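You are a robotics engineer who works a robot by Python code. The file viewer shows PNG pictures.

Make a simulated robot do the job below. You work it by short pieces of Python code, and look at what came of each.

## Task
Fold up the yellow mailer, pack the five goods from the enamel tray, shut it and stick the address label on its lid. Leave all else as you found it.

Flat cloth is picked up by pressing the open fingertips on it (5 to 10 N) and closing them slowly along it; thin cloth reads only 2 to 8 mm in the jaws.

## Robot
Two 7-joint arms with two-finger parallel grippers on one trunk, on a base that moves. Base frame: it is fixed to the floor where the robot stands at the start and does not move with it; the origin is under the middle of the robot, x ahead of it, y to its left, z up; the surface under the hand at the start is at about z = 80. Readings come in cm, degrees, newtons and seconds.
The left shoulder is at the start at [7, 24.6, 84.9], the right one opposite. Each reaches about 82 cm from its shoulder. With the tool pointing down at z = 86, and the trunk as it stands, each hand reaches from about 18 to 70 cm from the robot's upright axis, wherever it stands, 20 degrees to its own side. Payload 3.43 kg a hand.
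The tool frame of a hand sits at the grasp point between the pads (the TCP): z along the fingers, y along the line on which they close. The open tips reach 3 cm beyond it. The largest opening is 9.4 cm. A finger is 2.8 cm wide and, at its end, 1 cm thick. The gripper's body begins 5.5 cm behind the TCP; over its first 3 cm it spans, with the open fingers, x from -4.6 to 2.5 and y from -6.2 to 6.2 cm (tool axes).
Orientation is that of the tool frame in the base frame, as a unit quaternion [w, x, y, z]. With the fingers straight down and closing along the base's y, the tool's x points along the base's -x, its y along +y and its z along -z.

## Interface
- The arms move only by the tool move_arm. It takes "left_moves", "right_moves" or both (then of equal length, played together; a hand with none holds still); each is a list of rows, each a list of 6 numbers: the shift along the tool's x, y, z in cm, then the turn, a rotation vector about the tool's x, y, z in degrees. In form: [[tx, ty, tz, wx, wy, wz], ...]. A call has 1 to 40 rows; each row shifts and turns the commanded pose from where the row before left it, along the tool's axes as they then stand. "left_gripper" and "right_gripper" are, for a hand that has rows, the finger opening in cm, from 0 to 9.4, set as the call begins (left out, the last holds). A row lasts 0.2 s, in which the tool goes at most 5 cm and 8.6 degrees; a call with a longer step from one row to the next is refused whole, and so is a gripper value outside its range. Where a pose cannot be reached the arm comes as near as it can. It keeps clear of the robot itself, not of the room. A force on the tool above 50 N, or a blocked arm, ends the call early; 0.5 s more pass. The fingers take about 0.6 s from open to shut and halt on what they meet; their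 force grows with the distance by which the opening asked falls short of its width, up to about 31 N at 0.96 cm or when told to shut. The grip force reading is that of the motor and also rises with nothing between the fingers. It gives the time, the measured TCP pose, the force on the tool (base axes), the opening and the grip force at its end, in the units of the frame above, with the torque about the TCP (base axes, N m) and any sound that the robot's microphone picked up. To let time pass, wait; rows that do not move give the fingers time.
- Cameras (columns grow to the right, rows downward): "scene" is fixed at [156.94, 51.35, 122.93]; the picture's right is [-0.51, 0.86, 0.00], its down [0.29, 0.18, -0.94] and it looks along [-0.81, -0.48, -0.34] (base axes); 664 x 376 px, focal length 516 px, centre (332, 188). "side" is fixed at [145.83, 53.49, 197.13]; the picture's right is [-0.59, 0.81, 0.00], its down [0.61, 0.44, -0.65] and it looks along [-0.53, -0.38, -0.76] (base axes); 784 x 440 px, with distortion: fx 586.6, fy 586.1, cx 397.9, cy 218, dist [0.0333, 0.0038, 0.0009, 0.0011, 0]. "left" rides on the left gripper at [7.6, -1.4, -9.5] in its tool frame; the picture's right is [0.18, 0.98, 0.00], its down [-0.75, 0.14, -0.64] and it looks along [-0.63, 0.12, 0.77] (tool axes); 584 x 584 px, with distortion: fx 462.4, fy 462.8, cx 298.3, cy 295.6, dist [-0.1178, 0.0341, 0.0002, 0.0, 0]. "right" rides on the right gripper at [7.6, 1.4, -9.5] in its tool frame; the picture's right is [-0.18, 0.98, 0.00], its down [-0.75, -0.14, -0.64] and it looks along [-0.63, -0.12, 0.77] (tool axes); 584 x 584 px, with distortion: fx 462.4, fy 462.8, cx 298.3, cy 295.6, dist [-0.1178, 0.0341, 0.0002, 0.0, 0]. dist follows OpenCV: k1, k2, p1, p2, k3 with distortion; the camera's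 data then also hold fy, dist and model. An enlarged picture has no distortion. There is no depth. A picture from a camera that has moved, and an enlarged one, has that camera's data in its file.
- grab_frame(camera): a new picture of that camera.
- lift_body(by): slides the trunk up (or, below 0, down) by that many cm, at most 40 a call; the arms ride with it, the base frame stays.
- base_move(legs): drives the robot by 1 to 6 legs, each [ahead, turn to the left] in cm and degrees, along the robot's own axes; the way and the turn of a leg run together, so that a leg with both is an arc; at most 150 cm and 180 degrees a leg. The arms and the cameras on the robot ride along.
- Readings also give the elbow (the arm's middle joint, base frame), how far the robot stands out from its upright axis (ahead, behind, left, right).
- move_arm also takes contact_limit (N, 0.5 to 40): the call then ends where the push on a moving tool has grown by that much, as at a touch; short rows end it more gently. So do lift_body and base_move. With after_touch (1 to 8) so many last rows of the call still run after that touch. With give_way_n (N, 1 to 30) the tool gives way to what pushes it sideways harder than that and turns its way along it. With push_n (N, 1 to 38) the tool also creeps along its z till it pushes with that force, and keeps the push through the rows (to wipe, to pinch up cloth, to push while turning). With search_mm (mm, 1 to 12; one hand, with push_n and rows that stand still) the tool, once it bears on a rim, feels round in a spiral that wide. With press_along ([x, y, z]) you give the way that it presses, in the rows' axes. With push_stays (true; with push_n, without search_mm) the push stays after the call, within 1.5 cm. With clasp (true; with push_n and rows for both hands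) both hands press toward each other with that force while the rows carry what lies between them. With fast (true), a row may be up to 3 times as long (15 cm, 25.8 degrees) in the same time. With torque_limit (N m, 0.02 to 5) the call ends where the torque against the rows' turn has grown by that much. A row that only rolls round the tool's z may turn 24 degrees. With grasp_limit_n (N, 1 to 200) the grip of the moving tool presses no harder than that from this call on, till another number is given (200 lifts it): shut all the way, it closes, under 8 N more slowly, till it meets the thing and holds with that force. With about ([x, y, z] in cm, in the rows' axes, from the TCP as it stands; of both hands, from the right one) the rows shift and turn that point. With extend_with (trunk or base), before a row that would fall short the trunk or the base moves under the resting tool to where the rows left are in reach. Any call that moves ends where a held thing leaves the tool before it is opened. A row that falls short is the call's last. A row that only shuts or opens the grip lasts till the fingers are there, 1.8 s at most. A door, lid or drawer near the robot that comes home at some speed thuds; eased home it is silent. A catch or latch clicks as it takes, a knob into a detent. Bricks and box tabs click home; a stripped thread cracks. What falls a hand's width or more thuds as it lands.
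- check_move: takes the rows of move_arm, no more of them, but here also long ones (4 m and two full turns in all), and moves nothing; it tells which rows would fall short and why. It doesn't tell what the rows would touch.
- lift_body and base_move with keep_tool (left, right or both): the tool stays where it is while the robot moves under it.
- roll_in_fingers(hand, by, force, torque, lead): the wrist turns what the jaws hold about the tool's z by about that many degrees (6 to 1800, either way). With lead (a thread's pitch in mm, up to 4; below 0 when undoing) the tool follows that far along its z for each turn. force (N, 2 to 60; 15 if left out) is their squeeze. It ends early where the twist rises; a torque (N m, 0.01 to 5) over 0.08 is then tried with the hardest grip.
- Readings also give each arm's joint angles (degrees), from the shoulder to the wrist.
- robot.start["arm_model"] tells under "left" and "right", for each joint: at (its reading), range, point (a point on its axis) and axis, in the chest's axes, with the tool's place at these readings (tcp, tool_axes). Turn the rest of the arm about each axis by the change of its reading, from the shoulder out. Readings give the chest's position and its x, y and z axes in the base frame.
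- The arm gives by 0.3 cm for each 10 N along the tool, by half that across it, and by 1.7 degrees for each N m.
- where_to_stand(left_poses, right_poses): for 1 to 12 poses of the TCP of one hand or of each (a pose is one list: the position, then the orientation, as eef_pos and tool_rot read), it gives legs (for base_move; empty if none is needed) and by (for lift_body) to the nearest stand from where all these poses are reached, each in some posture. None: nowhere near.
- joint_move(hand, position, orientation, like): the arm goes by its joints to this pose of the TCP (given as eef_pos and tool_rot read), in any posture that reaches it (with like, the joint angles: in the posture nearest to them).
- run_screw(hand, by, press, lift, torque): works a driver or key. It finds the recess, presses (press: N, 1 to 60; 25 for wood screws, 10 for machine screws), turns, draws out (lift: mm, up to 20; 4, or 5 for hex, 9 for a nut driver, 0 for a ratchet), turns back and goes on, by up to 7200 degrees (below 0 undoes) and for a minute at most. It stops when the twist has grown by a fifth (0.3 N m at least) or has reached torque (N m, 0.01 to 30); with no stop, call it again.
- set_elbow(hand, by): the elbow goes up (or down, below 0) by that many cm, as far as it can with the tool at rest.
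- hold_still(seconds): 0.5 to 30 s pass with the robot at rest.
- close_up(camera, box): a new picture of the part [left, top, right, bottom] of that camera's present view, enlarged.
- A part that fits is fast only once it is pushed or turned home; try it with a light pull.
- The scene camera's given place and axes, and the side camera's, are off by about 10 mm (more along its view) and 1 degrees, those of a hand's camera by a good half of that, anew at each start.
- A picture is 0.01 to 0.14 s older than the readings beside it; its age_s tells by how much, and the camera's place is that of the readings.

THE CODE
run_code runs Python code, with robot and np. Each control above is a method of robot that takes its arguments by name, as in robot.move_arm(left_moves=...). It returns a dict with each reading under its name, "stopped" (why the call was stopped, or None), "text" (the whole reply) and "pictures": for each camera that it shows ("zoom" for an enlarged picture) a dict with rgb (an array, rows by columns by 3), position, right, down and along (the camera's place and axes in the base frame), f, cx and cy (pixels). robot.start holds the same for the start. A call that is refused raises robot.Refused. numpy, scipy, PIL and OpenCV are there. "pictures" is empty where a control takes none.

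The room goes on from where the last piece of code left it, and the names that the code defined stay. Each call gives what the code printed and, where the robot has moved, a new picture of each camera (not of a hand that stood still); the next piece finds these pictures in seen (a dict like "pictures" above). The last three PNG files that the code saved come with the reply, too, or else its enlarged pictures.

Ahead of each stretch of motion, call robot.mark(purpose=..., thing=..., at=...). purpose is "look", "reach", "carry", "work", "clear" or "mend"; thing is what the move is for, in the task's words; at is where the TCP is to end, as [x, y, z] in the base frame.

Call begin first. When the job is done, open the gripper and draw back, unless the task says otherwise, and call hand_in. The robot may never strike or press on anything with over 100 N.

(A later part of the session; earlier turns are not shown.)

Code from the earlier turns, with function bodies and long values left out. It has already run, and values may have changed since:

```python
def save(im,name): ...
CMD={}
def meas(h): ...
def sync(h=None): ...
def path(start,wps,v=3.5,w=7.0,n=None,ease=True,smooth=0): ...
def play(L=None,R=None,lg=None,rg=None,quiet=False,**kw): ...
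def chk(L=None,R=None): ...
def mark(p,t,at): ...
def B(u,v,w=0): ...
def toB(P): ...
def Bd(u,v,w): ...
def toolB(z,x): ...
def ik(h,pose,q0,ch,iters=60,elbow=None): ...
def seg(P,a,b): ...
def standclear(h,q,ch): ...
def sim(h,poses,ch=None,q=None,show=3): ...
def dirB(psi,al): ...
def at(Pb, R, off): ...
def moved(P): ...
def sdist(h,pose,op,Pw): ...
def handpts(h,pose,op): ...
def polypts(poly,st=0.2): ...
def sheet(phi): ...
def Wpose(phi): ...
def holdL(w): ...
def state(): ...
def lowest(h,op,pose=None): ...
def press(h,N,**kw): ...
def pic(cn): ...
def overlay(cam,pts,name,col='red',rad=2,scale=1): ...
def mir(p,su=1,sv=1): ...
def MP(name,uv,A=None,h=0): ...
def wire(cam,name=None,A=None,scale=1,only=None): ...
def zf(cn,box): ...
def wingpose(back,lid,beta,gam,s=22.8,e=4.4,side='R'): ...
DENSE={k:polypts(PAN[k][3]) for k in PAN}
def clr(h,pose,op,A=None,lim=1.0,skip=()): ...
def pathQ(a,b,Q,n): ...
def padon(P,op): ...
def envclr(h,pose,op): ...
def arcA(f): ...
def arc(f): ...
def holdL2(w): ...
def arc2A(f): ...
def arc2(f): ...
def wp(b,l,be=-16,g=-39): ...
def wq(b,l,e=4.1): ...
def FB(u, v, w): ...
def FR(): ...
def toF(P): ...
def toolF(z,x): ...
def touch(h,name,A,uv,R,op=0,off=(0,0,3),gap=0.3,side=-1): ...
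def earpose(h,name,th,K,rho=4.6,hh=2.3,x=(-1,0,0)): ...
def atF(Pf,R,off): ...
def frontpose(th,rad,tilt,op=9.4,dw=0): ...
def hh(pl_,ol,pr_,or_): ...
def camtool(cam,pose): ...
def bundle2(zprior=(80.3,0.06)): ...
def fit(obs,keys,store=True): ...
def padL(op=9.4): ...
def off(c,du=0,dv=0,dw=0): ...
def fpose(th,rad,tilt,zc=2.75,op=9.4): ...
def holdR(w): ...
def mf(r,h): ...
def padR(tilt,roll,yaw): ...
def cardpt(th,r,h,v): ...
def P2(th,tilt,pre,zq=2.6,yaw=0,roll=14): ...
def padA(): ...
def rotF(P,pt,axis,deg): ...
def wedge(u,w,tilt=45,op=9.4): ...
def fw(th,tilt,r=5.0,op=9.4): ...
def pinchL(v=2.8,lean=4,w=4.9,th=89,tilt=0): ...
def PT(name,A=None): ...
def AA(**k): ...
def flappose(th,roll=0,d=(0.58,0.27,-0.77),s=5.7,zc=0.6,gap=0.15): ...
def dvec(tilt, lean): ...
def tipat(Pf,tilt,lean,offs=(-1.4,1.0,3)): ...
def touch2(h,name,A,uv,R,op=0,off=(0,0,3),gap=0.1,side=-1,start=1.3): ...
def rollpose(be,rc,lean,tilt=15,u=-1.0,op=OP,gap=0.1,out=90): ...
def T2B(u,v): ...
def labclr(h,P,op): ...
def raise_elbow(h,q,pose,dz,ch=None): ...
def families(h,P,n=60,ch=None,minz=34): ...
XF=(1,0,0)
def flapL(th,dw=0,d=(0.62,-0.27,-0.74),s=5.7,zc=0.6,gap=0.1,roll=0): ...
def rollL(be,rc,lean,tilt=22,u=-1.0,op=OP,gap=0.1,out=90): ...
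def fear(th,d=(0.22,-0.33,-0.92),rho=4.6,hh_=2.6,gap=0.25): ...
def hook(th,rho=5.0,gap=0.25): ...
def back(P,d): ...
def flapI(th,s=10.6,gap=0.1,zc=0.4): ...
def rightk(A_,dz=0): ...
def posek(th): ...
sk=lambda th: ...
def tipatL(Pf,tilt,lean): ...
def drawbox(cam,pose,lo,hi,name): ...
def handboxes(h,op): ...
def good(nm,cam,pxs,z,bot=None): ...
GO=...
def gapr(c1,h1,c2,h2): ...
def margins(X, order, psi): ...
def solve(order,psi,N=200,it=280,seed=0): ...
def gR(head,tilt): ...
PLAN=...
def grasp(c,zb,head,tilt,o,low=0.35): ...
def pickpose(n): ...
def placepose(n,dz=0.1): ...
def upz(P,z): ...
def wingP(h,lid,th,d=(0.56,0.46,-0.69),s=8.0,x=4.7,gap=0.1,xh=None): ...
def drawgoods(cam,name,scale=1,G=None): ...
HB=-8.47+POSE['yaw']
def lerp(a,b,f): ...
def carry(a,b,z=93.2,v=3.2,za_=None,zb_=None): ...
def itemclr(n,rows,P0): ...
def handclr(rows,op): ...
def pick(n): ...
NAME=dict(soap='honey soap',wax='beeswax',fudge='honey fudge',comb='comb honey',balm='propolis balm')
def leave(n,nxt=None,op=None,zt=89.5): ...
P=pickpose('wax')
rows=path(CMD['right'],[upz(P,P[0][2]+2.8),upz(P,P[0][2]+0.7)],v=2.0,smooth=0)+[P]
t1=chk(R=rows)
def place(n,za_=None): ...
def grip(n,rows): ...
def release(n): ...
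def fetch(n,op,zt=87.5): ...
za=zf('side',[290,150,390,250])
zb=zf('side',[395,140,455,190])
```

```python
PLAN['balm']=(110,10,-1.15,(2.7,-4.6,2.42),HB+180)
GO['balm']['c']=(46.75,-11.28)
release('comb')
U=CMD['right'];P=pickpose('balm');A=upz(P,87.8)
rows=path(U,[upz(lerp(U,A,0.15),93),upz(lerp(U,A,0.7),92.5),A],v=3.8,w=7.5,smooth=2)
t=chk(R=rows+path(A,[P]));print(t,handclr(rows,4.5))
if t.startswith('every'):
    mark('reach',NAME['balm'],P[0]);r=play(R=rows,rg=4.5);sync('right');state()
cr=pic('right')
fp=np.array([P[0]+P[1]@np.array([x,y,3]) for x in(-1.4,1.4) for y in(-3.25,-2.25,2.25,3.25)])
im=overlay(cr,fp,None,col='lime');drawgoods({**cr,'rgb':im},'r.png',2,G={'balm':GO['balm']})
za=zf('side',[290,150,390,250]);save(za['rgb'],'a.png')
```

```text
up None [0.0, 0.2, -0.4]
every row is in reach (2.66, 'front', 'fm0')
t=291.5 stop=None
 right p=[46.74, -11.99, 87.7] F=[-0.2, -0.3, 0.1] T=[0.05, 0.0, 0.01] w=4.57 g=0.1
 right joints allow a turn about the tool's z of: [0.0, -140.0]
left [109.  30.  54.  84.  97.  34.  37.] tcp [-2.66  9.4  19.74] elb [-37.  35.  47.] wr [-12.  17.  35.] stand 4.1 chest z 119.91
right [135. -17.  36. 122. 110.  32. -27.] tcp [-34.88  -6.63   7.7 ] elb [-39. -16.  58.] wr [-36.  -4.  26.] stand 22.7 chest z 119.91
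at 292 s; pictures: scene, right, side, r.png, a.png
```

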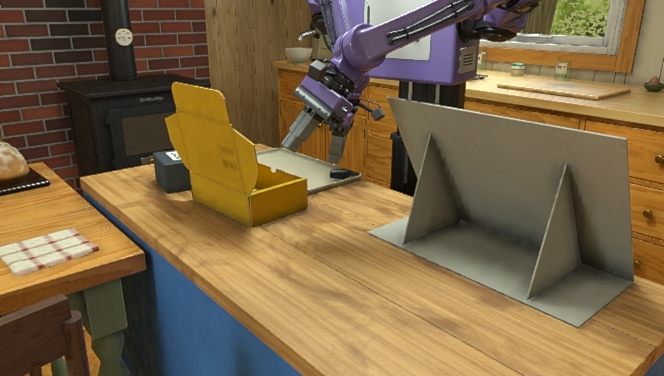

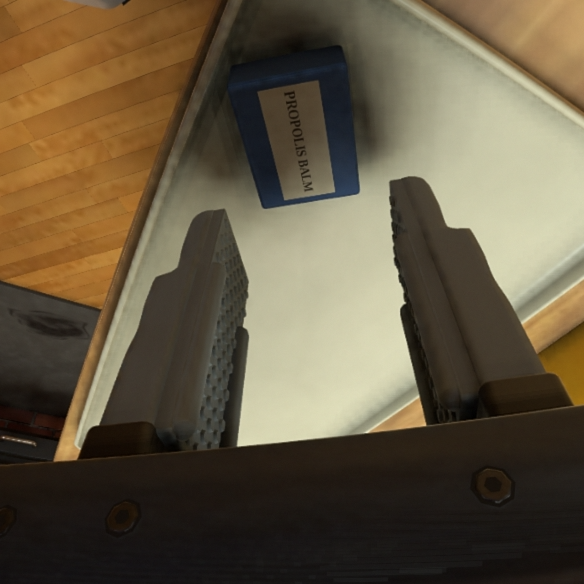

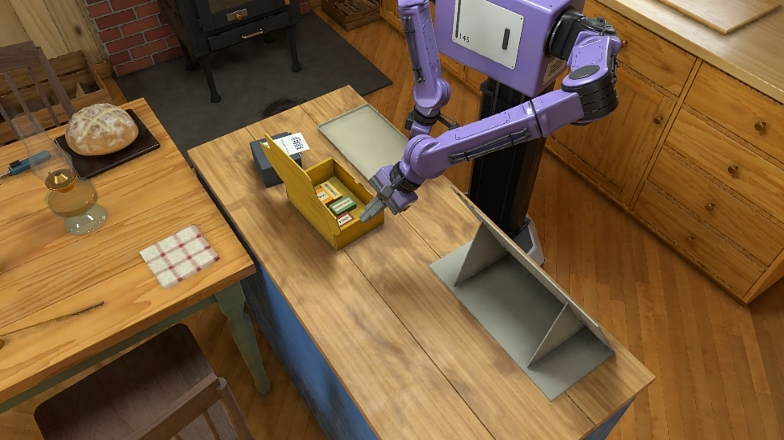

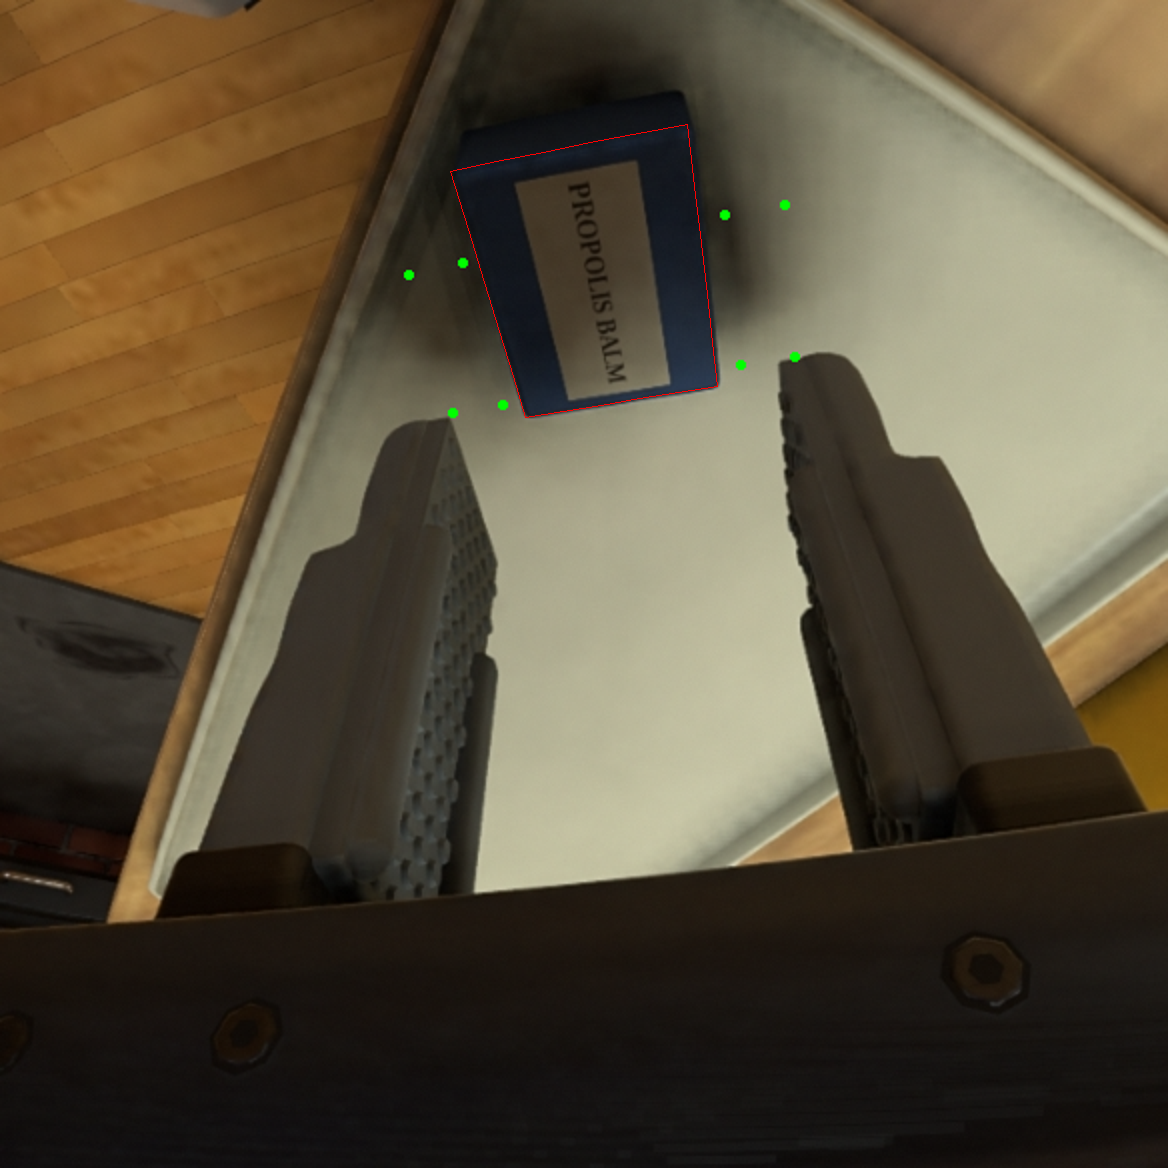

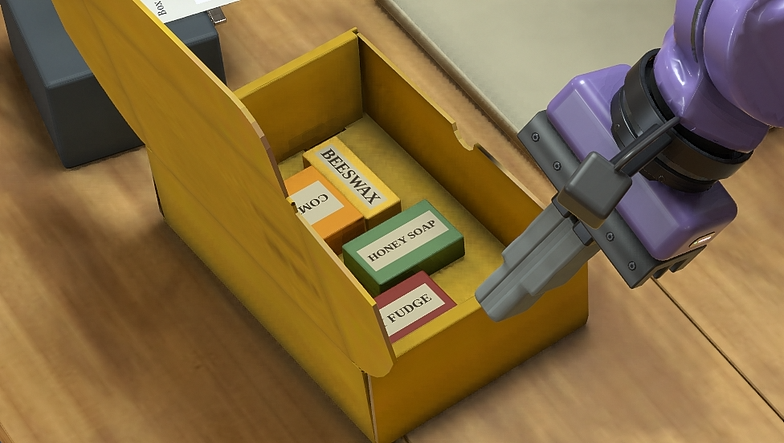

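```python
P=pickpose('balm');rows=path(CMD['right'],[upz(P,P[0][2]+0.7)],v=1.8,ease=False)+[P]
if grip('balm',rows): place('balm')
za=zf('side',[290,150,390,250]);save(za['rgb'],'a.png')
```

```text
down None [-0.7, -0.9, 0.4] [ 0.24 -0.04  0.08]
grip 3.53 11.9 [-0.4, 0.9, -0.2]
2.35 (1.73, 'lid', 'motor') 16 every row is in reach
t=297.7 stop=None
 right p=[75.56, -25.12, 86.04] F=[-0.1, 0.2, 0.1] T=[-0.01, 0.0, 0.0] w=3.53 g=12.3
 right joints allow a turn about the tool's z of: [330.0, -30.0]
[ 3.44 -4.7   6.04] [ 3.33 -4.6   6.03]
at 298 s; pictures: scene, right, side, a.png
```

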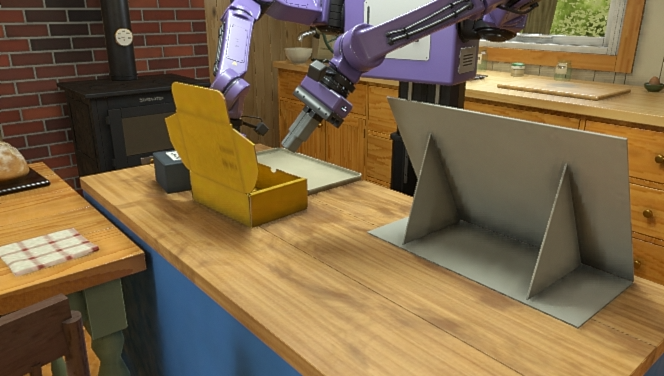

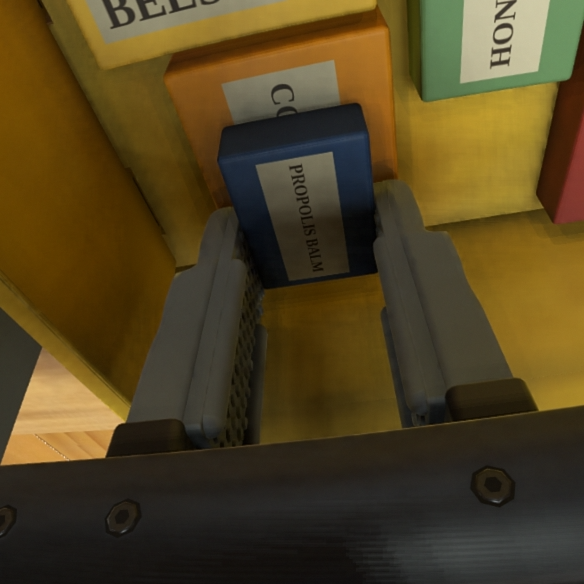

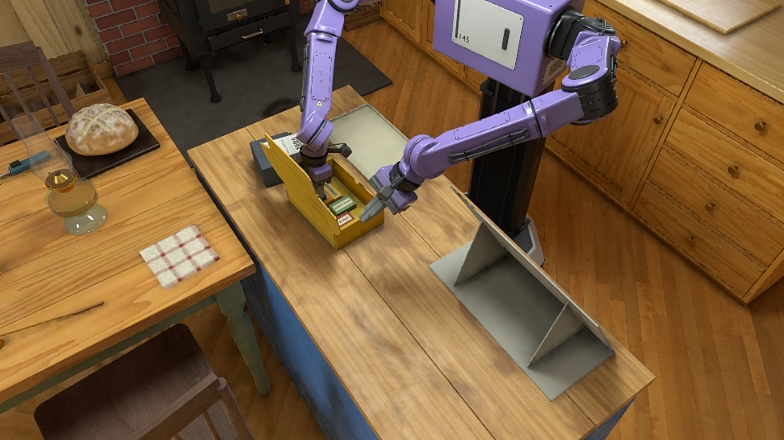

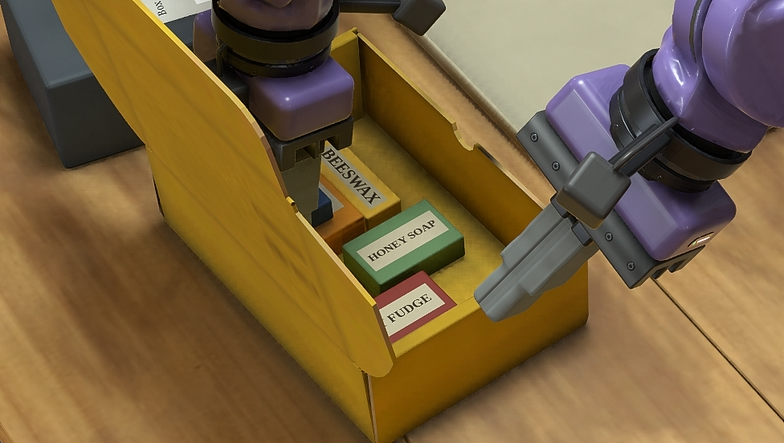

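```python
WS=[(0.9,1.9),(1.8,3.1),(3.1,4.3),(4.6,5.3),(6.2,6.05)]
def lat(h,A_,p,R,gap,start=4):
    sg=1 if h=='left' else -1;nm='wingL' if h=='left' else 'wingR';n=FR()@np.array([0,sg,0.]);W=MP(nm,DENSE[nm],A_);p=p+n*start
    for i in range(60):
        d=min(sdist(h,(p,R),0,W).values())-gap
        if abs(d)<0.01:break
        p=p-n*d*0.9
    return (p,R)
def wR(h,d):
    sg=1 if h=='left' else -1
    return toolF((d[0],-sg*d[1],d[2]),XF if h=='left' else (-1,0,0))
def AW(phi,th): return AA(lid=phi+3,wingL=th,wingR=th)
def wing1(h,phi,th,d,gap=0.1,s=10.8,x=5.9,zc=0.3):
    sg=1 if h=='left' else -1;nm='wingL' if h=='left' else 'wingR';A_=AW(phi,th);R=wR(h,d)
    return lat(h,A_,MP(nm,(14.3+s,sg*(10.2+x)),A_)[0]-R[:,2]*zc,R,gap)
def tipwing(h,P,A_):
    nm='wingL' if h=='left' else 'wingR';Rp,t=PT(nm,A_);q=(toB(P[0]+P[1][:,2]*3)-t)@Rp;return q[0]-14.3,abs(q[1])-10.2
D0=np.array([0.62,0.26,-0.74]);D1=np.array([0.55,0.33,-0.77]);D2=np.array([0.38,0.42,-0.82])
PH1=[(-9,0),(-4,6),(0,15),(3,28),(5,42),(7,56),(8,70),(9,82),(10,91),(10,97)]
def phase1(h): return [wing1(h,p,t,D0+(D1-D0)*t/97) for p,t in PH1]
def phase2(h,P,phis,th=97):
    s,x=tipwing(h,P,AW(10,97));return [wing1(h,p,th,D1+(D2-D1)*(p-10)/38,s=s,x=x,zc=3) for p in phis]
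PH2=[15,22,29,36,42,47]
for h in('left','right'):
    p1=phase1(h);p2=phase2(h,p1[-1],PH2);print(h,tipwing(h,p1[-1],AW(10,97)))
    for (p,t),P in zip(PH1+[(p,97) for p in PH2],p1+p2): print(' ',p,t,toF(P[0]),np.round(tipwing(h,P,AW(p,t)),1),clr(h,P,0,AW(p,t),lim=1.3),labclr(h,P,0)[1] if h=='right' else '')
    sim(h,path(CMD[h],[off(p1[0],dv=2.5 if h=='left' else -2.5)])+p1+p2,show=2)
```

```text
left (np.float64(8.49965756861345), np.float64(4.654067642713745))
  -9 0 [ 9.17 18.   18.03] [9.1 7. ] {'wingL': ('fp0', 0.1)} 
  -4 6 [ 7.62 18.06 18.18] [8.9 6.9] {'wingL': ('fp0', 0.11)} 
  0 15 [ 5.96 17.94 18.16] [8.8 6.7] {'wingL': ('fp0', 0.1)} 
  3 28 [ 4.15 17.51 18.01] [8.7 6.3] {'wingL': ('fp0', 0.11)} 
  5 42 [ 2.62 16.72 17.78] [8.6 5.9] {'wingL': ('fp0', 0.11)} 
  7 56 [ 1.32 15.68 17.49] [8.6 5.5] {'wingL': ('fp0', 0.1)} 
  8 70 [ 0.5  14.42 17.29] [8.6 5.2] {'wingL': ('fp0', 0.1)} 
  9 82 [ 0.04 13.27 17.12] [8.5 4.9] {'wingL': ('fp0', 0.11)} 
  10 91 [-0.18 12.36 16.98] [8.5 4.8] {'wingL': ('fp0', 0.11)} 
  10 97 [-0.14 11.74 16.99] [8.5 4.7] {'wingL': ('fp0', 0.11)} 
  15 97 [-0.58 11.8  16.49] [8.5 4.5] {'wingL': ('fp0', 0.11)} 
  22 97 [-1.3  11.76 15.66] [8.5 4.5] {'wingL': ('fp0', 0.1)} 
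  29 97 [-1.9  11.88 14.73] [8.5 4.5] {'tuck': ('body', 1.2), 'wingL': ('fp0', 0.11)} 
  36 97 [-2.38 11.91 13.73] [8.5 4.5] {'tuck': ('body', 0.28), 'wingL': ('fp0', 0.11)} 
  42 97 [-2.68 11.95 12.81] [8.5 4.5] {'tuck': ('body', 0.18), 'wingL': ('fp0', 0.1)} 
  47 97 [-2.86 12.01 12.02] [8.5 4.5] {'tuck': ('body', 0.1), 'wingL': ('fp0', 0.11)} 
1 [101.  20.  56.  66.  97.  30.  34.] err 0.00 stand 3.6 elb [-34.  31.  44.] wr [-7. 15. 32.] d 55.5
3 [105.  19.  53.  72.  93.  28.  44.] err 0.00 stand 4.2 elb [-34.  30.  45.] wr [-9. 13. 32.] d 54.1
5 [109.  22.  49.  82.  87.  25.  55.] err 0.00 stand 3.9 elb [-35.  32.  47.] wr [-12.  13.  32.] d 51.0
7 [112.  22.  46.  89.  81.  24.  66.] err 0.00 stand 4.4 elb [-36.  32.  48.] wr [-15.  12.  32.] d 48.8
9 [113.  20.  47.  91.  79.  24.  71.] err 0.01 stand 5.7 elb [-36.  31.  49.] wr [-16.  10.  32.] d 48.1
11 [112.  19.  48.  90.  80.  25.  71.] err 0.01 stand 6.6 elb [-35.  30.  49.] wr [-16.   9.  32.] d 48.4
13 [110.  20.  49.  90.  86.  25.  63.] err 0.00 stand 5.5 elb [-35.  31.  48.] wr [-16.   9.  31.] d 48.3
15 [106.  22.  51.  90.  93.  27.  53.] err 0.00 stand 3.2 elb [-35.  32.  46.] wr [-16.  10.  29.] d 48.6
17 [102.  23.  54.  87.  98.  29.  45.] err 0.00 stand 1.6 elb [-35.  32.  44.] wr [-15.  11.  28.] d 49.3
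right (np.float64(8.499657568613454), np.float64(4.654057245184038))
  -9 0 [  9.17 -18.    18.03] [9.1 7. ] {'wingR': ('fp0', 0.1)} 8.0
  -4 6 [  7.62 -18.06  18.18] [8.9 6.9] {'wingR': ('fp0', 0.11)} 7.6
  0 15 [  5.96 -17.94  18.16] [8.8 6.7] {'wingR': ('fp0', 0.1)} 7.5
  3 28 [  4.15 -17.51  18.01] [8.7 6.3] {'wingR': ('fp0', 0.11)} 7.3
  5 42 [  2.62 -16.72  17.78] [8.6 5.9] {'wingR': ('fp0', 0.11)} 7.2
  7 56 [  1.32 -15.67  17.49] [8.6 5.5] {'wingR': ('fp0', 0.1)} 7.3
  8 70 [  0.5  -14.42  17.29] [8.6 5.2] {'wingR': ('fp0', 0.11)} 7.6
  9 82 [  0.04 -13.27  17.12] [8.5 4.9] {'wingR': ('fp0', 0.11)} 8.1
  10 91 [ -0.18 -12.36  16.98] [8.5 4.8] {'wingR': ('fp0', 0.11)} 8.6
  10 97 [ -0.14 -11.74  16.99] [8.5 4.7] {'wingR': ('fp0', 0.11)} 9.0
  15 97 [ -0.58 -11.81  16.49] [8.5 4.5] {'wingR': ('fp0', 0.1)} 8.6
  22 97 [ -1.3  -11.76  15.66] [8.5 4.5] {'wingR': ('fp0', 0.1)} 8.0
  29 97 [ -1.9  -11.89  14.73] [8.5 4.5] {'tuck': ('body', 1.2), 'wingR': ('fp0', 0.11)} 7.2
  36 97 [ -2.38 -11.91  13.73] [8.5 4.5] {'tuck': ('body', 0.28), 'wingR': ('fp0', 0.11)} 6.4
  42 97 [ -2.68 -11.96  12.81] [8.5 4.5] {'tuck': ('body', 0.19), 'wingR': ('fp0', 0.11)} 5.7
  47 97 [ -2.86 -11.96  12.02] [8.5 4.5] {'tuck': ('body', 0.06), 'wingR': ('fp0', 0.1)} 5.1
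1 [ 110.   21.   34.   79.   99.   42. -133.] err 0.00 stand 34.5 elb [-32. -35.  47.] wr [ -9. -20.  27.] d 51.9
3 [ 118.   32.   29.   88.   93.   30. -125.] err 0.00 stand 39.6 elb [-35. -40.  50.] wr [-11. -27.  30.] d 49.0
5 [ 125.   42.   25.   92.   86.   19. -118.] err 0.00 stand 45.2 elb [-38. -45.  51.] wr [-13. -34.  32.] d 47.6
7 [ 126.   40.   25.   93.   79.   17. -108.] err 0.00 stand 44.3 elb [-38. -44.  51.] wr [-13. -33.  32.] d 47.4
9 [130.  44.  23. 101.  68.  18. -98.] err 0.00 stand 43.4 elb [-40. -46.  52.] wr [-16. -33.  32.] d 44.4
11 [132.  48.  23. 108.  59.  22. -92.] err 0.00 stand 41.7 elb [-41. -47.  51.] wr [-18. -31.  32.] d 41.5
13 [131.  48.  26. 112.  54.  25. -88.] err 0.00 stand 39.2 elb [-41. -47.  51.] wr [-20. -29.  32.] d 40.0
15 [128.  46.  29. 112.  53.  26. -85.] err 0.02 stand 37.3 elb [-40. -46.  51.] wr [-20. -28.  32.] d 39.8
17 [128.  45.  29. 112.  56.  25. -86.] err 0.00 stand 36.9 elb [-40. -46.  51.] wr [-20. -27.  31.] d 40.0
19 [128.  45.  26. 112.  65.  20. -91.] err 0.00 stand 37.2 elb [-39. -46.  51.] wr [-20. -28.  30.] d 40.0
21 [ 126.   43.   24.  110.   77.   15. -100.] err 0.00 stand 37.7 elb [-39. -45.  51.] wr [-20. -29.  28.] d 40.7
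22 [ 125.   42.   23.  109.   84.   13. -106.] err 0.00 stand 37.9 elb [-38. -45.  51.] wr [-20. -29.  28.] d 41.2
at 298 s; pictures: none, as the robot has not moved
```

```python
def wR(h,d,yw=0.45):
    sg=1 if h=='left' else -1
    return toolF((d[0],-sg*d[1],d[2]),(1,-yw,0) if h=='left' else (-1,-yw,0))
D0=np.array([0.62,0.27,-0.74]);D1=np.array([0.56,0.30,-0.77]);D2=np.array([0.70,0.36,-0.62])
def wing1(h,phi,th,d,gap=0.1,s=10.6,x=5.9,zc=0.3,yw=0.45):
    sg=1 if h=='left' else -1;nm='wingL' if h=='left' else 'wingR';A_=AW(phi,th);R=wR(h,d,yw)
    return lat(h,A_,MP(nm,(14.3+s,sg*(10.2+x)),A_)[0]-R[:,2]*zc,R,gap)
def phase1(h): return [wing1(h,p,t,D0+(D1-D0)*t/97,yw=0.5-0.25*t/97) for p,t in PH1]
def phase2(h,P,phis,th=97):
    s,x=tipwing(h,P,AW(10,97));return [wing1(h,p,th,D1+(D2-D1)*(p-10)/38,s=s,x=x,zc=3,yw=0.25) for p in phis]
for h in('left','right'):
    p1=phase1(h);p2=phase2(h,p1[-1],PH2);print(h,tipwing(h,p1[-1],AW(10,97)),'face normal',FR().T@p1[0][1][:,1])
    for (p,t),P in zip(PH1+[(p,97) for p in PH2],p1+p2): print(' ',p,t,toF(P[0]),np.round(tipwing(h,P,AW(p,t)),1),clr(h,P,0,AW(p,t),lim=1.5),labclr(h,P,0)[1] if h=='right' else '')
    sim(h,path(CMD[h],[off(p1[0],dv=2.5 if h=='left' else -2.5)])+p1+p2,show=2)
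```

```text
left (np.float64(8.285975544493656), np.float64(4.61233391608425)) face normal [-0.45 -0.89 -0.05]
  -9 0 [ 9.14 18.24 17.83] [8.9 7.2] {'wingL': ('fp1', 0.11)} 
  -4 6 [ 7.61 18.13 17.98] [8.7 7. ] {'wingL': ('fp1', 0.1)} 
  0 15 [ 5.96 17.88 17.96] [8.6 6.6] {'wingL': ('fp1', 0.1)} 
  3 28 [ 4.16 17.33 17.81] [8.5 6.1] {'wingL': ('fp1', 0.11)} 
  5 42 [ 2.63 16.44 17.58] [8.4 5.7] {'wingL': ('fp1', 0.11)} 
  7 56 [ 1.34 15.3  17.29] [8.4 5.3] {'wingL': ('fp1', 0.1)} 
  8 70 [ 0.53 13.99 17.09] [8.3 5. ] {'wingL': ('fp0', 0.11)} 
  9 82 [ 0.07 12.83 16.93] [8.3 4.8] {'wingL': ('fp0', 0.1)} 
  10 91 [-0.15 12.18 16.79] [8.3 4.7] {'wingL': ('fp0', 0.1)} 
  10 97 [-0.11 11.75 16.79] [8.3 4.6] {'wingL': ('fp0', 0.1)} 
  15 97 [-0.64 11.8  16.22] [8.3 4.5] {'wingL': ('fp0', 0.11)} 
  22 97 [-1.5  11.82 15.29] [8.3 4.5] {'wingL': ('fp0', 0.1)} 
  29 97 [-2.26 11.78 14.26] [8.3 4.5] {'wingL': ('fp0', 0.1)} 
  36 97 [-2.88 11.78 13.16] [8.3 4.5] {'wingL': ('fp0', 0.11)} 
  42 97 [-3.32 11.77 12.17] [8.3 4.5] {'wingL': ('fp0', 0.11)} 
  47 97 [-3.6  11.85 11.31] [8.3 4.5] {'wingL': ('fp0', 0.11), 'outL': ('fm0', 1.12), 'spL': ('fm0', 1.12), 'inL': ('fm0', 1.27)} 
1 [107.  28.  55.  80.  96.  33.  28.] err 0.00 stand 4.3 elb [-36.  34.  46.] wr [-11.  16.  34.] d 51.7
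3 [104.  25.  56.  74.  96.  32.  16.] err 0.00 stand 3.9 elb [-35.  33.  45.] wr [-9. 16. 33.] d 53.4
5 [101.  22.  57.  68.  96.  31.   2.] err 0.00 stand 3.4 elb [-35.  32.  44.] wr [-7. 16. 32.] d 55.1
7 [101.  18.  57.  66.  94.  30.   3.] err 0.00 stand 3.8 elb [-34.  30.  43.] wr [-7. 13. 32.] d 55.6
9 [106.  21.  52.  77.  89.  27.  18.] err 0.00 stand 3.8 elb [-35.  32.  46.] wr [-10.  13.  32.] d 52.6
11 [110.  23.  48.  86.  81.  25.  36.] err 0.00 stand 4.1 elb [-36.  32.  48.] wr [-13.  12.  32.] d 49.7
13 [111.  21.  48.  90.  74.  26.  50.] err 0.00 stand 5.4 elb [-36.  32.  48.] wr [-15.  10.  32.] d 48.3
15 [111.  20.  49.  91.  72.  28.  56.] err 0.00 stand 6.6 elb [-35.  31.  48.] wr [-16.   9.  31.] d 48.1
17 [110.  20.  49.  93.  65.  27.  64.] err 0.00 stand 6.3 elb [-35.  31.  48.] wr [-17.   9.  31.] d 47.5
19 [105.  25.  52.  98.  40.  29.  83.] err 0.00 stand 5.4 elb [-35.  33.  45.] wr [-19.   9.  28.] d 45.7
21 [ 96.  29.  57. 100.  22.  32.  91.] err 0.00 stand 4.9 elb [-36.  35.  41.] wr [-21.  10.  24.] d 44.8
22 [ 93.  31.  59. 100.  16.  33.  93.] err 0.00 stand 4.6 elb [-36.  36.  40.] wr [-22.  10.  23.] d 44.6
right (np.float64(8.285975544493656), np.float64(4.613211623009207)) face normal [-0.45  0.89 -0.05]
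  -9 0 [  9.14 -18.24  17.83] [8.9 7.2] {'wingR': ('fp1', 0.11)} 8.1
  -4 6 [  7.61 -18.13  17.98] [8.7 7. ] {'wingR': ('fp1', 0.1)} 7.7
  0 15 [  5.96 -17.88  17.96] [8.6 6.6] {'wingR': ('fp1', 0.1)} 7.4
  3 28 [  4.16 -17.33  17.81] [8.5 6.1] {'wingR': ('fp1', 0.11)} 7.2
  5 42 [  2.63 -16.44  17.58] [8.4 5.7] {'wingR': ('fp1', 0.11)} 7.1
  7 56 [  1.34 -15.3   17.29] [8.4 5.3] {'wingR': ('fp1', 0.1)} 7.1
  8 70 [  0.53 -13.99  17.09] [8.3 5. ] {'wingR': ('fp0', 0.11)} 7.5
  9 82 [  0.07 -12.83  16.93] [8.3 4.8] {'wingR': ('fp0', 0.1)} 8.0
  10 91 [ -0.15 -12.17  16.79] [8.3 4.7] {'wingR': ('fp0', 0.1)} 8.3
  10 97 [ -0.11 -11.74  16.79] [8.3 4.6] {'wingR': ('fp0', 0.1)} 8.6
  15 97 [ -0.64 -11.8   16.22] [8.3 4.5] {'wingR': ('fp0', 0.11)} 8.2
  22 97 [ -1.51 -11.81  15.29] [8.3 4.5] {'wingR': ('fp0', 0.11)} 7.5
  29 97 [ -2.26 -11.8   14.26] [8.3 4.5] {'wingR': ('fp0', 0.11)} 6.7
  36 97 [ -2.88 -11.8   13.16] [8.3 4.5] {'wingR': ('fp0', 0.1)} 5.7
  42 97 [ -3.32 -11.76  12.17] [8.3 4.5] {'wingR': ('fp0', 0.1)} 4.9
  47 97 [ -3.6  -11.85  11.31] [8.3 4.5] {'wingR': ('fp0', 0.11), 'outR': ('fm0', 1.11), 'spR': ('fm0', 1.11), 'inR': ('fm0', 1.27)} 4.3
1 [ 110.   19.   34.   79.   98.   43. -139.] err 0.00 stand 33.8 elb [-32. -34.  47.] wr [ -9. -19.  27.] d 52.1
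3 [ 117.   28.   29.   87.   91.   32. -138.] err 0.00 stand 37.9 elb [-34. -38.  50.] wr [-11. -25.  29.] d 49.4
5 [ 123.   37.   25.   92.   85.   22. -142.] err 0.00 stand 42.8 elb [-37. -43.  51.] wr [-12. -31.  31.] d 47.8
7 [ 126.   45.   24.   93.   86.   16. -153.] err 0.00 stand 46.7 elb [-39. -46.  50.] wr [-13. -36.  32.] d 47.5
9 [ 128.   42.   23.   97.   74.   16. -136.] err 0.00 stand 43.8 elb [-39. -45.  52.] wr [-14. -33.  32.] d 46.0
11 [ 130.   46.   24.  105.   61.   21. -124.] err 0.00 stand 42.3 elb [-40. -47.  51.] wr [-17. -32.  32.] d 42.8
13 [ 129.   49.   28.  111.   53.   27. -115.] err 0.00 stand 39.8 elb [-41. -48.  50.] wr [-19. -30.  32.] d 40.5
15 [ 126.   49.   32.  113.   50.   31. -107.] err 0.02 stand 37.3 elb [-40. -47.  50.] wr [-20. -27.  31.] d 39.8
17 [ 125.   48.   34.  112.   51.   32. -105.] err 0.01 stand 36.2 elb [-40. -47.  50.] wr [-20. -26.  31.] d 39.9
19 [120.  53.  37. 116.  33.  35. -94.] err 0.00 stand 36.4 elb [-40. -49.  47.] wr [-22. -27.  29.] d 38.2
21 [111.  58.  41. 119.  14.  38. -84.] err 0.00 stand 36.7 elb [-41. -50.  44.] wr [-25. -27.  26.] d 37.0
23 [103.  60.  45. 119.   0.  41. -77.] err 0.00 stand 37.0 elb [-41. -51.  42.] wr [-26. -27.  23.] d 36.9
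at 298 s; pictures: none, as the robot has not moved
```

```python
def phase1(h): return [wing1(h,p,t,D0+(D1-D0)*t/97,yw=0.5-0.25*t/97,s=10.8,zc=-0.3) for p,t in PH1]
release('balm')
za=zf('side',[290,150,390,250]);save(za['rgb'],'a.png')
P1L=phase1('left');P1R=phase1('right')
SL_=off(P1L[0],dv=0.9,du=0.3);SR_=off(P1R[0],dv=-0.9,du=0.3)
c=CMD['right'];mid=lerp(c,SR_,0.5)
Rr=path(c,[(FB(2.2,-11,15.0),lerp(c,SR_,0.35)[1]),(FB(4.0,-19.3,17.8),lerp(c,SR_,0.8)[1]),off(SR_,dv=-1.3,du=-2),SR_],v=3,w=6,smooth=1)
c=CMD['left'];Ll=path(c,[off(SL_,dv=1.3,du=-2,dw=0.4),SL_],n=len(Rr),smooth=1)
A_=AW(-9,0)
for Pl,Pr in zip(Ll,Rr):print(toF(Pr[0]),clr('right',Pr,1,A_,lim=1.5),'|',clr('left',Pl,0,A_,lim=1.5))
t=chk(Ll,Rr);print(t)
```

```text
up None [-0.3, 0.3, -0.5]
[ 3.05 -6.18 12.21] {} | {}
[ 2.66 -8.38 13.49] {} | {}
[  2.46 -10.92  14.8 ] {} | {}
[  2.75 -13.48  15.83] {} | {}
[  3.3  -16.06  16.71] {} | {}
[  4.25 -18.28  17.39] {} | {}
[  6.11 -19.49  17.63] {'wingR': ('fp0', 1.1)} | {}
[  8.26 -19.56  17.61] {'wingR': ('fp0', 1.04)} | {'wingL': ('fp1', 1.41)}
[  9.84 -18.95  17.59] {'wingR': ('fp1', 0.54)} | {'wingL': ('fp2', 1.01)}
every row is in reach
at 299 s; pictures: scene, right, side, a.png
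```

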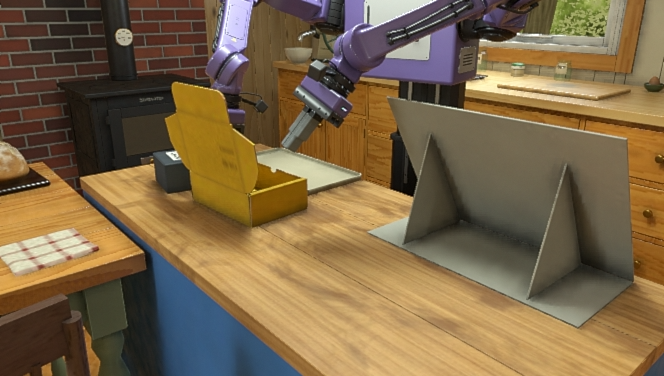

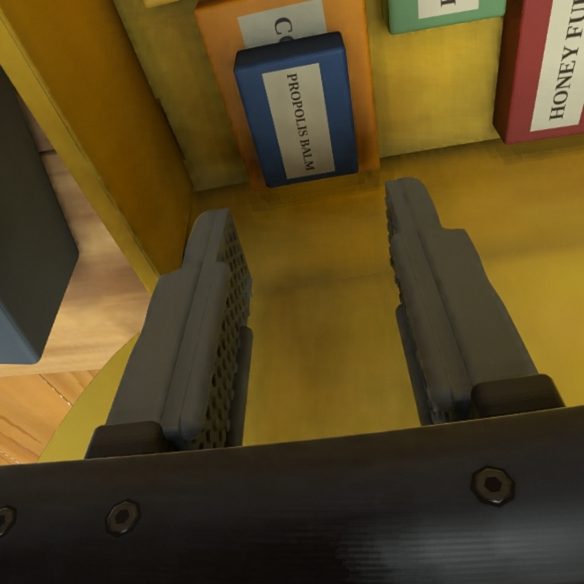

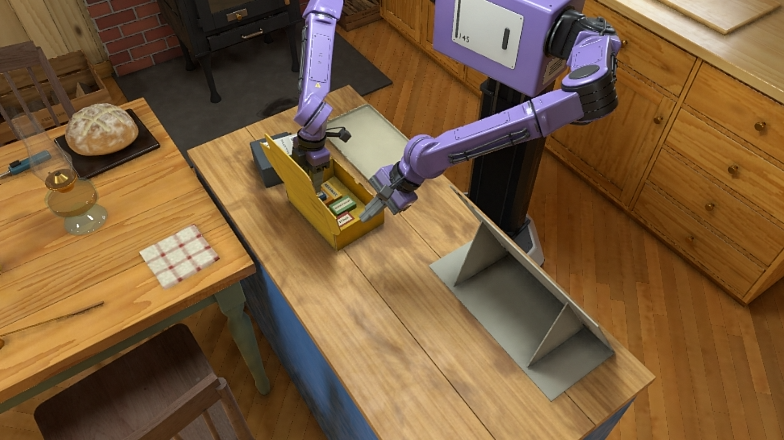

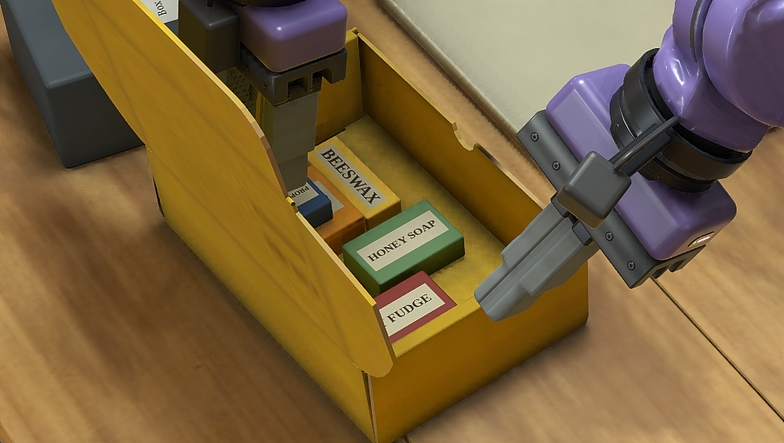

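```python
mark('reach','wings of the lid',P1R[0][0])
r=play(L=Ll,R=Rr,rg=0,grasp_limit_n=200); sync(); state()
A_=AW(-9,0);on=['lid','wingL','wingR','tuck','back']
cl=pic('left');wire(cl,'l.png',A=A_,only=on);cr=pic('right');wire(cr,'r.png',A=A_,only=on)
zb=zf('scene',[140,70,330,235]);wire(zb,'b.png',A=A_,scale=2,only=on)
```

```text
t=301.8 stop=None
 left p=[87.73, -3.99, 97.64] F=[-0.6, -0.3, -0.1] T=[0.0, -0.01, 0.02] w=0.0 g=24.2
 right p=[78.05, -40.61, 97.59] F=[0.2, 1.3, -0.4] T=[-0.01, 0.02, -0.02] w=0.01 g=24.5
 left joints allow a turn about the tool's z of: [170.0, -180.0] | right joints allow a turn about the tool's z of: [340.0, -20.0]
left [99. 18. 59. 63. 96. 32. -2.] tcp [ 4.48  7.32 17.64] elb [-34.  30.  43.] wr [-7. 14. 32.] stand 3.6 chest z 119.99
right [ 125.   40.   24.   91.   86.   14. -148.] tcp [  0.3  -30.32  17.59] elb [-38. -44.  51.] wr [-12. -34.  32.] stand 45.2 chest z 119.99
at 302 s; pictures: scene, right, left, side, l.png, r.png, b.png
```

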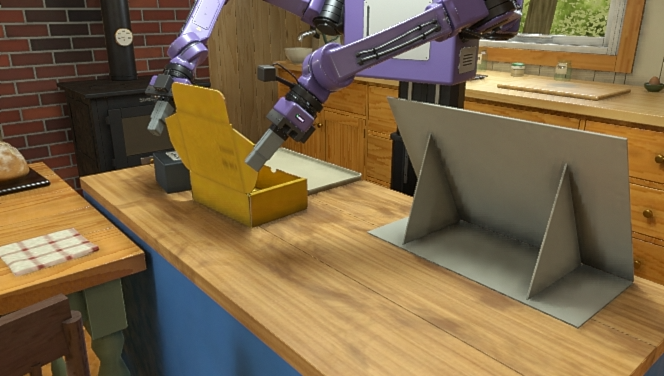

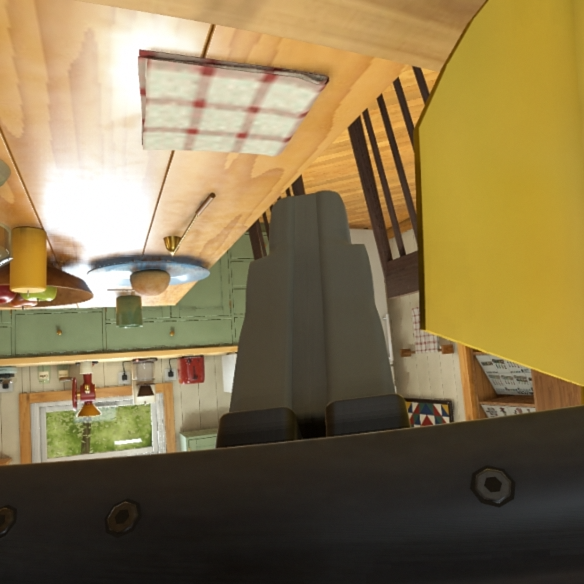

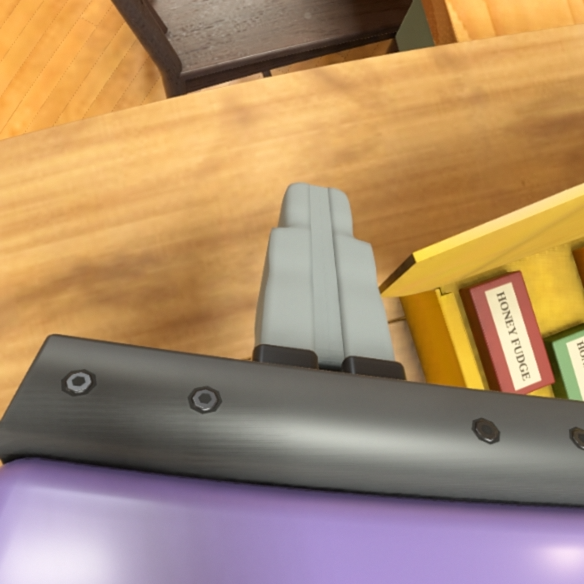

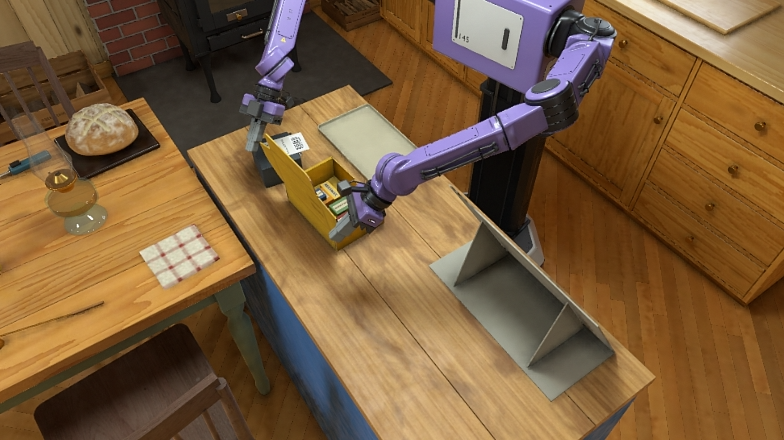

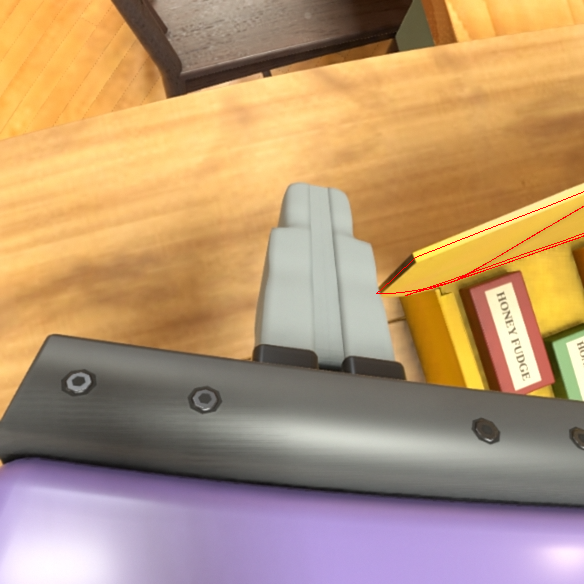

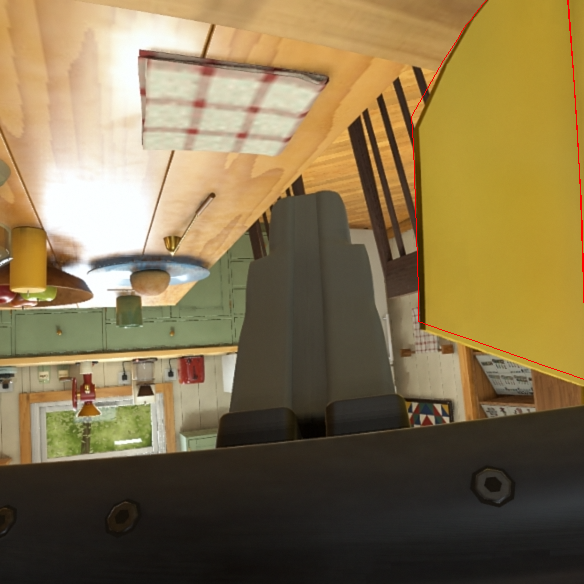

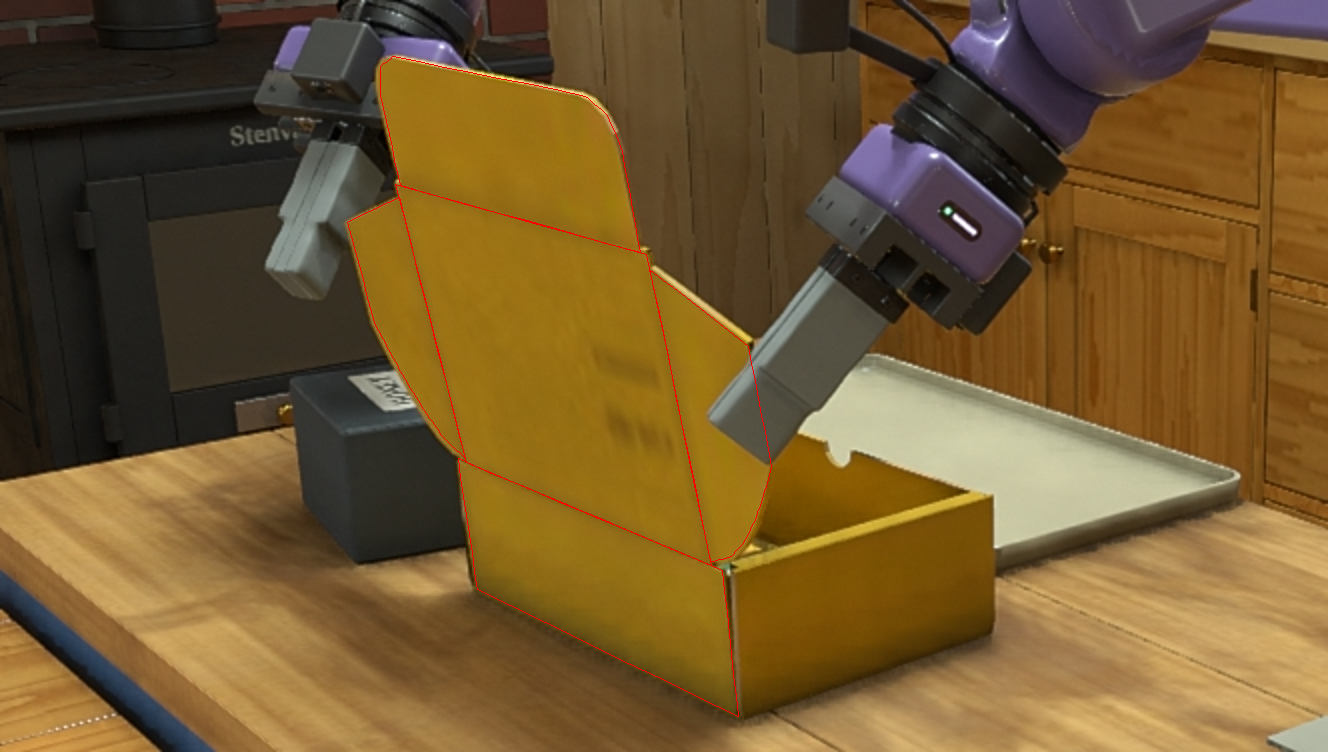

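```python
PH1=[(-9,0),(-7,3),(-4,7),(-1,14),(2,24),(4,35),(5.5,46),(7,57),(8,68),(9,78),(9.5,86),(10,92),(10,96)]
def phase1(h): return [wing1(h,p,t,D0+(D1-D0)*t/97,yw=0.5-0.25*t/97,s=10.8,zc=-0.3,gap=(0.1 if t==0 else -0.1)) for p,t in PH1]
P1L=phase1('left');P1R=phase1('right')
print(chk(P1L,P1R))
mark('work','wings of the lid',P1R[-1][0])
r=play(L=P1L+[P1L[-1]]*2,R=P1R+[P1R[-1]]*2);print(mf(r,'left'),mf(r,'right'));state()
A_=AW(10,95)
cl=pic('left');wire(cl,'l.png',A=A_,only=on+['inL']);cr=pic('right');wire(cr,'r.png',A=A_,only=on+['inR'])
zb=zf('scene',[140,70,330,235]);wire(zb,'b.png',A=A_,scale=2,only=on+['outL'])
```

```text
every row is in reach
t=305.1 stop=None
 left p=[76.8, -8.56, 96.54] F=[2.4, 1.8, 0.8] T=[0.01, 0.01, 0.08] w=0.0 g=24.5
 right p=[70.64, -31.04, 96.63] F=[-1.3, -1.6, 0.8] T=[-0.05, 0.0, -0.06] w=0.01 g=24.7
 left joints allow a turn about the tool's z of: [230.0, -180.0] | right joints allow a turn about the tool's z of: [330.0, -230.0]
[0.96 2.35 0.64] [-0.66 -2.23  0.97]
left [110.  19.  50.  89.  73.  28.  56.] tcp [-5.65  1.19 16.54] elb [-35.  30.  47.] wr [-16.   8.  31.] stand 6.6 chest z 119.78
right [ 126.   46.   32.  111.   52.   30. -104.] tcp [ -8.44 -21.95  16.63] elb [-39. -46.  50.] wr [-20. -26.  31.] stand 36.2 chest z 119.78
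at 305 s; pictures: scene, right, left, side, l.png, r.png, b.png
```

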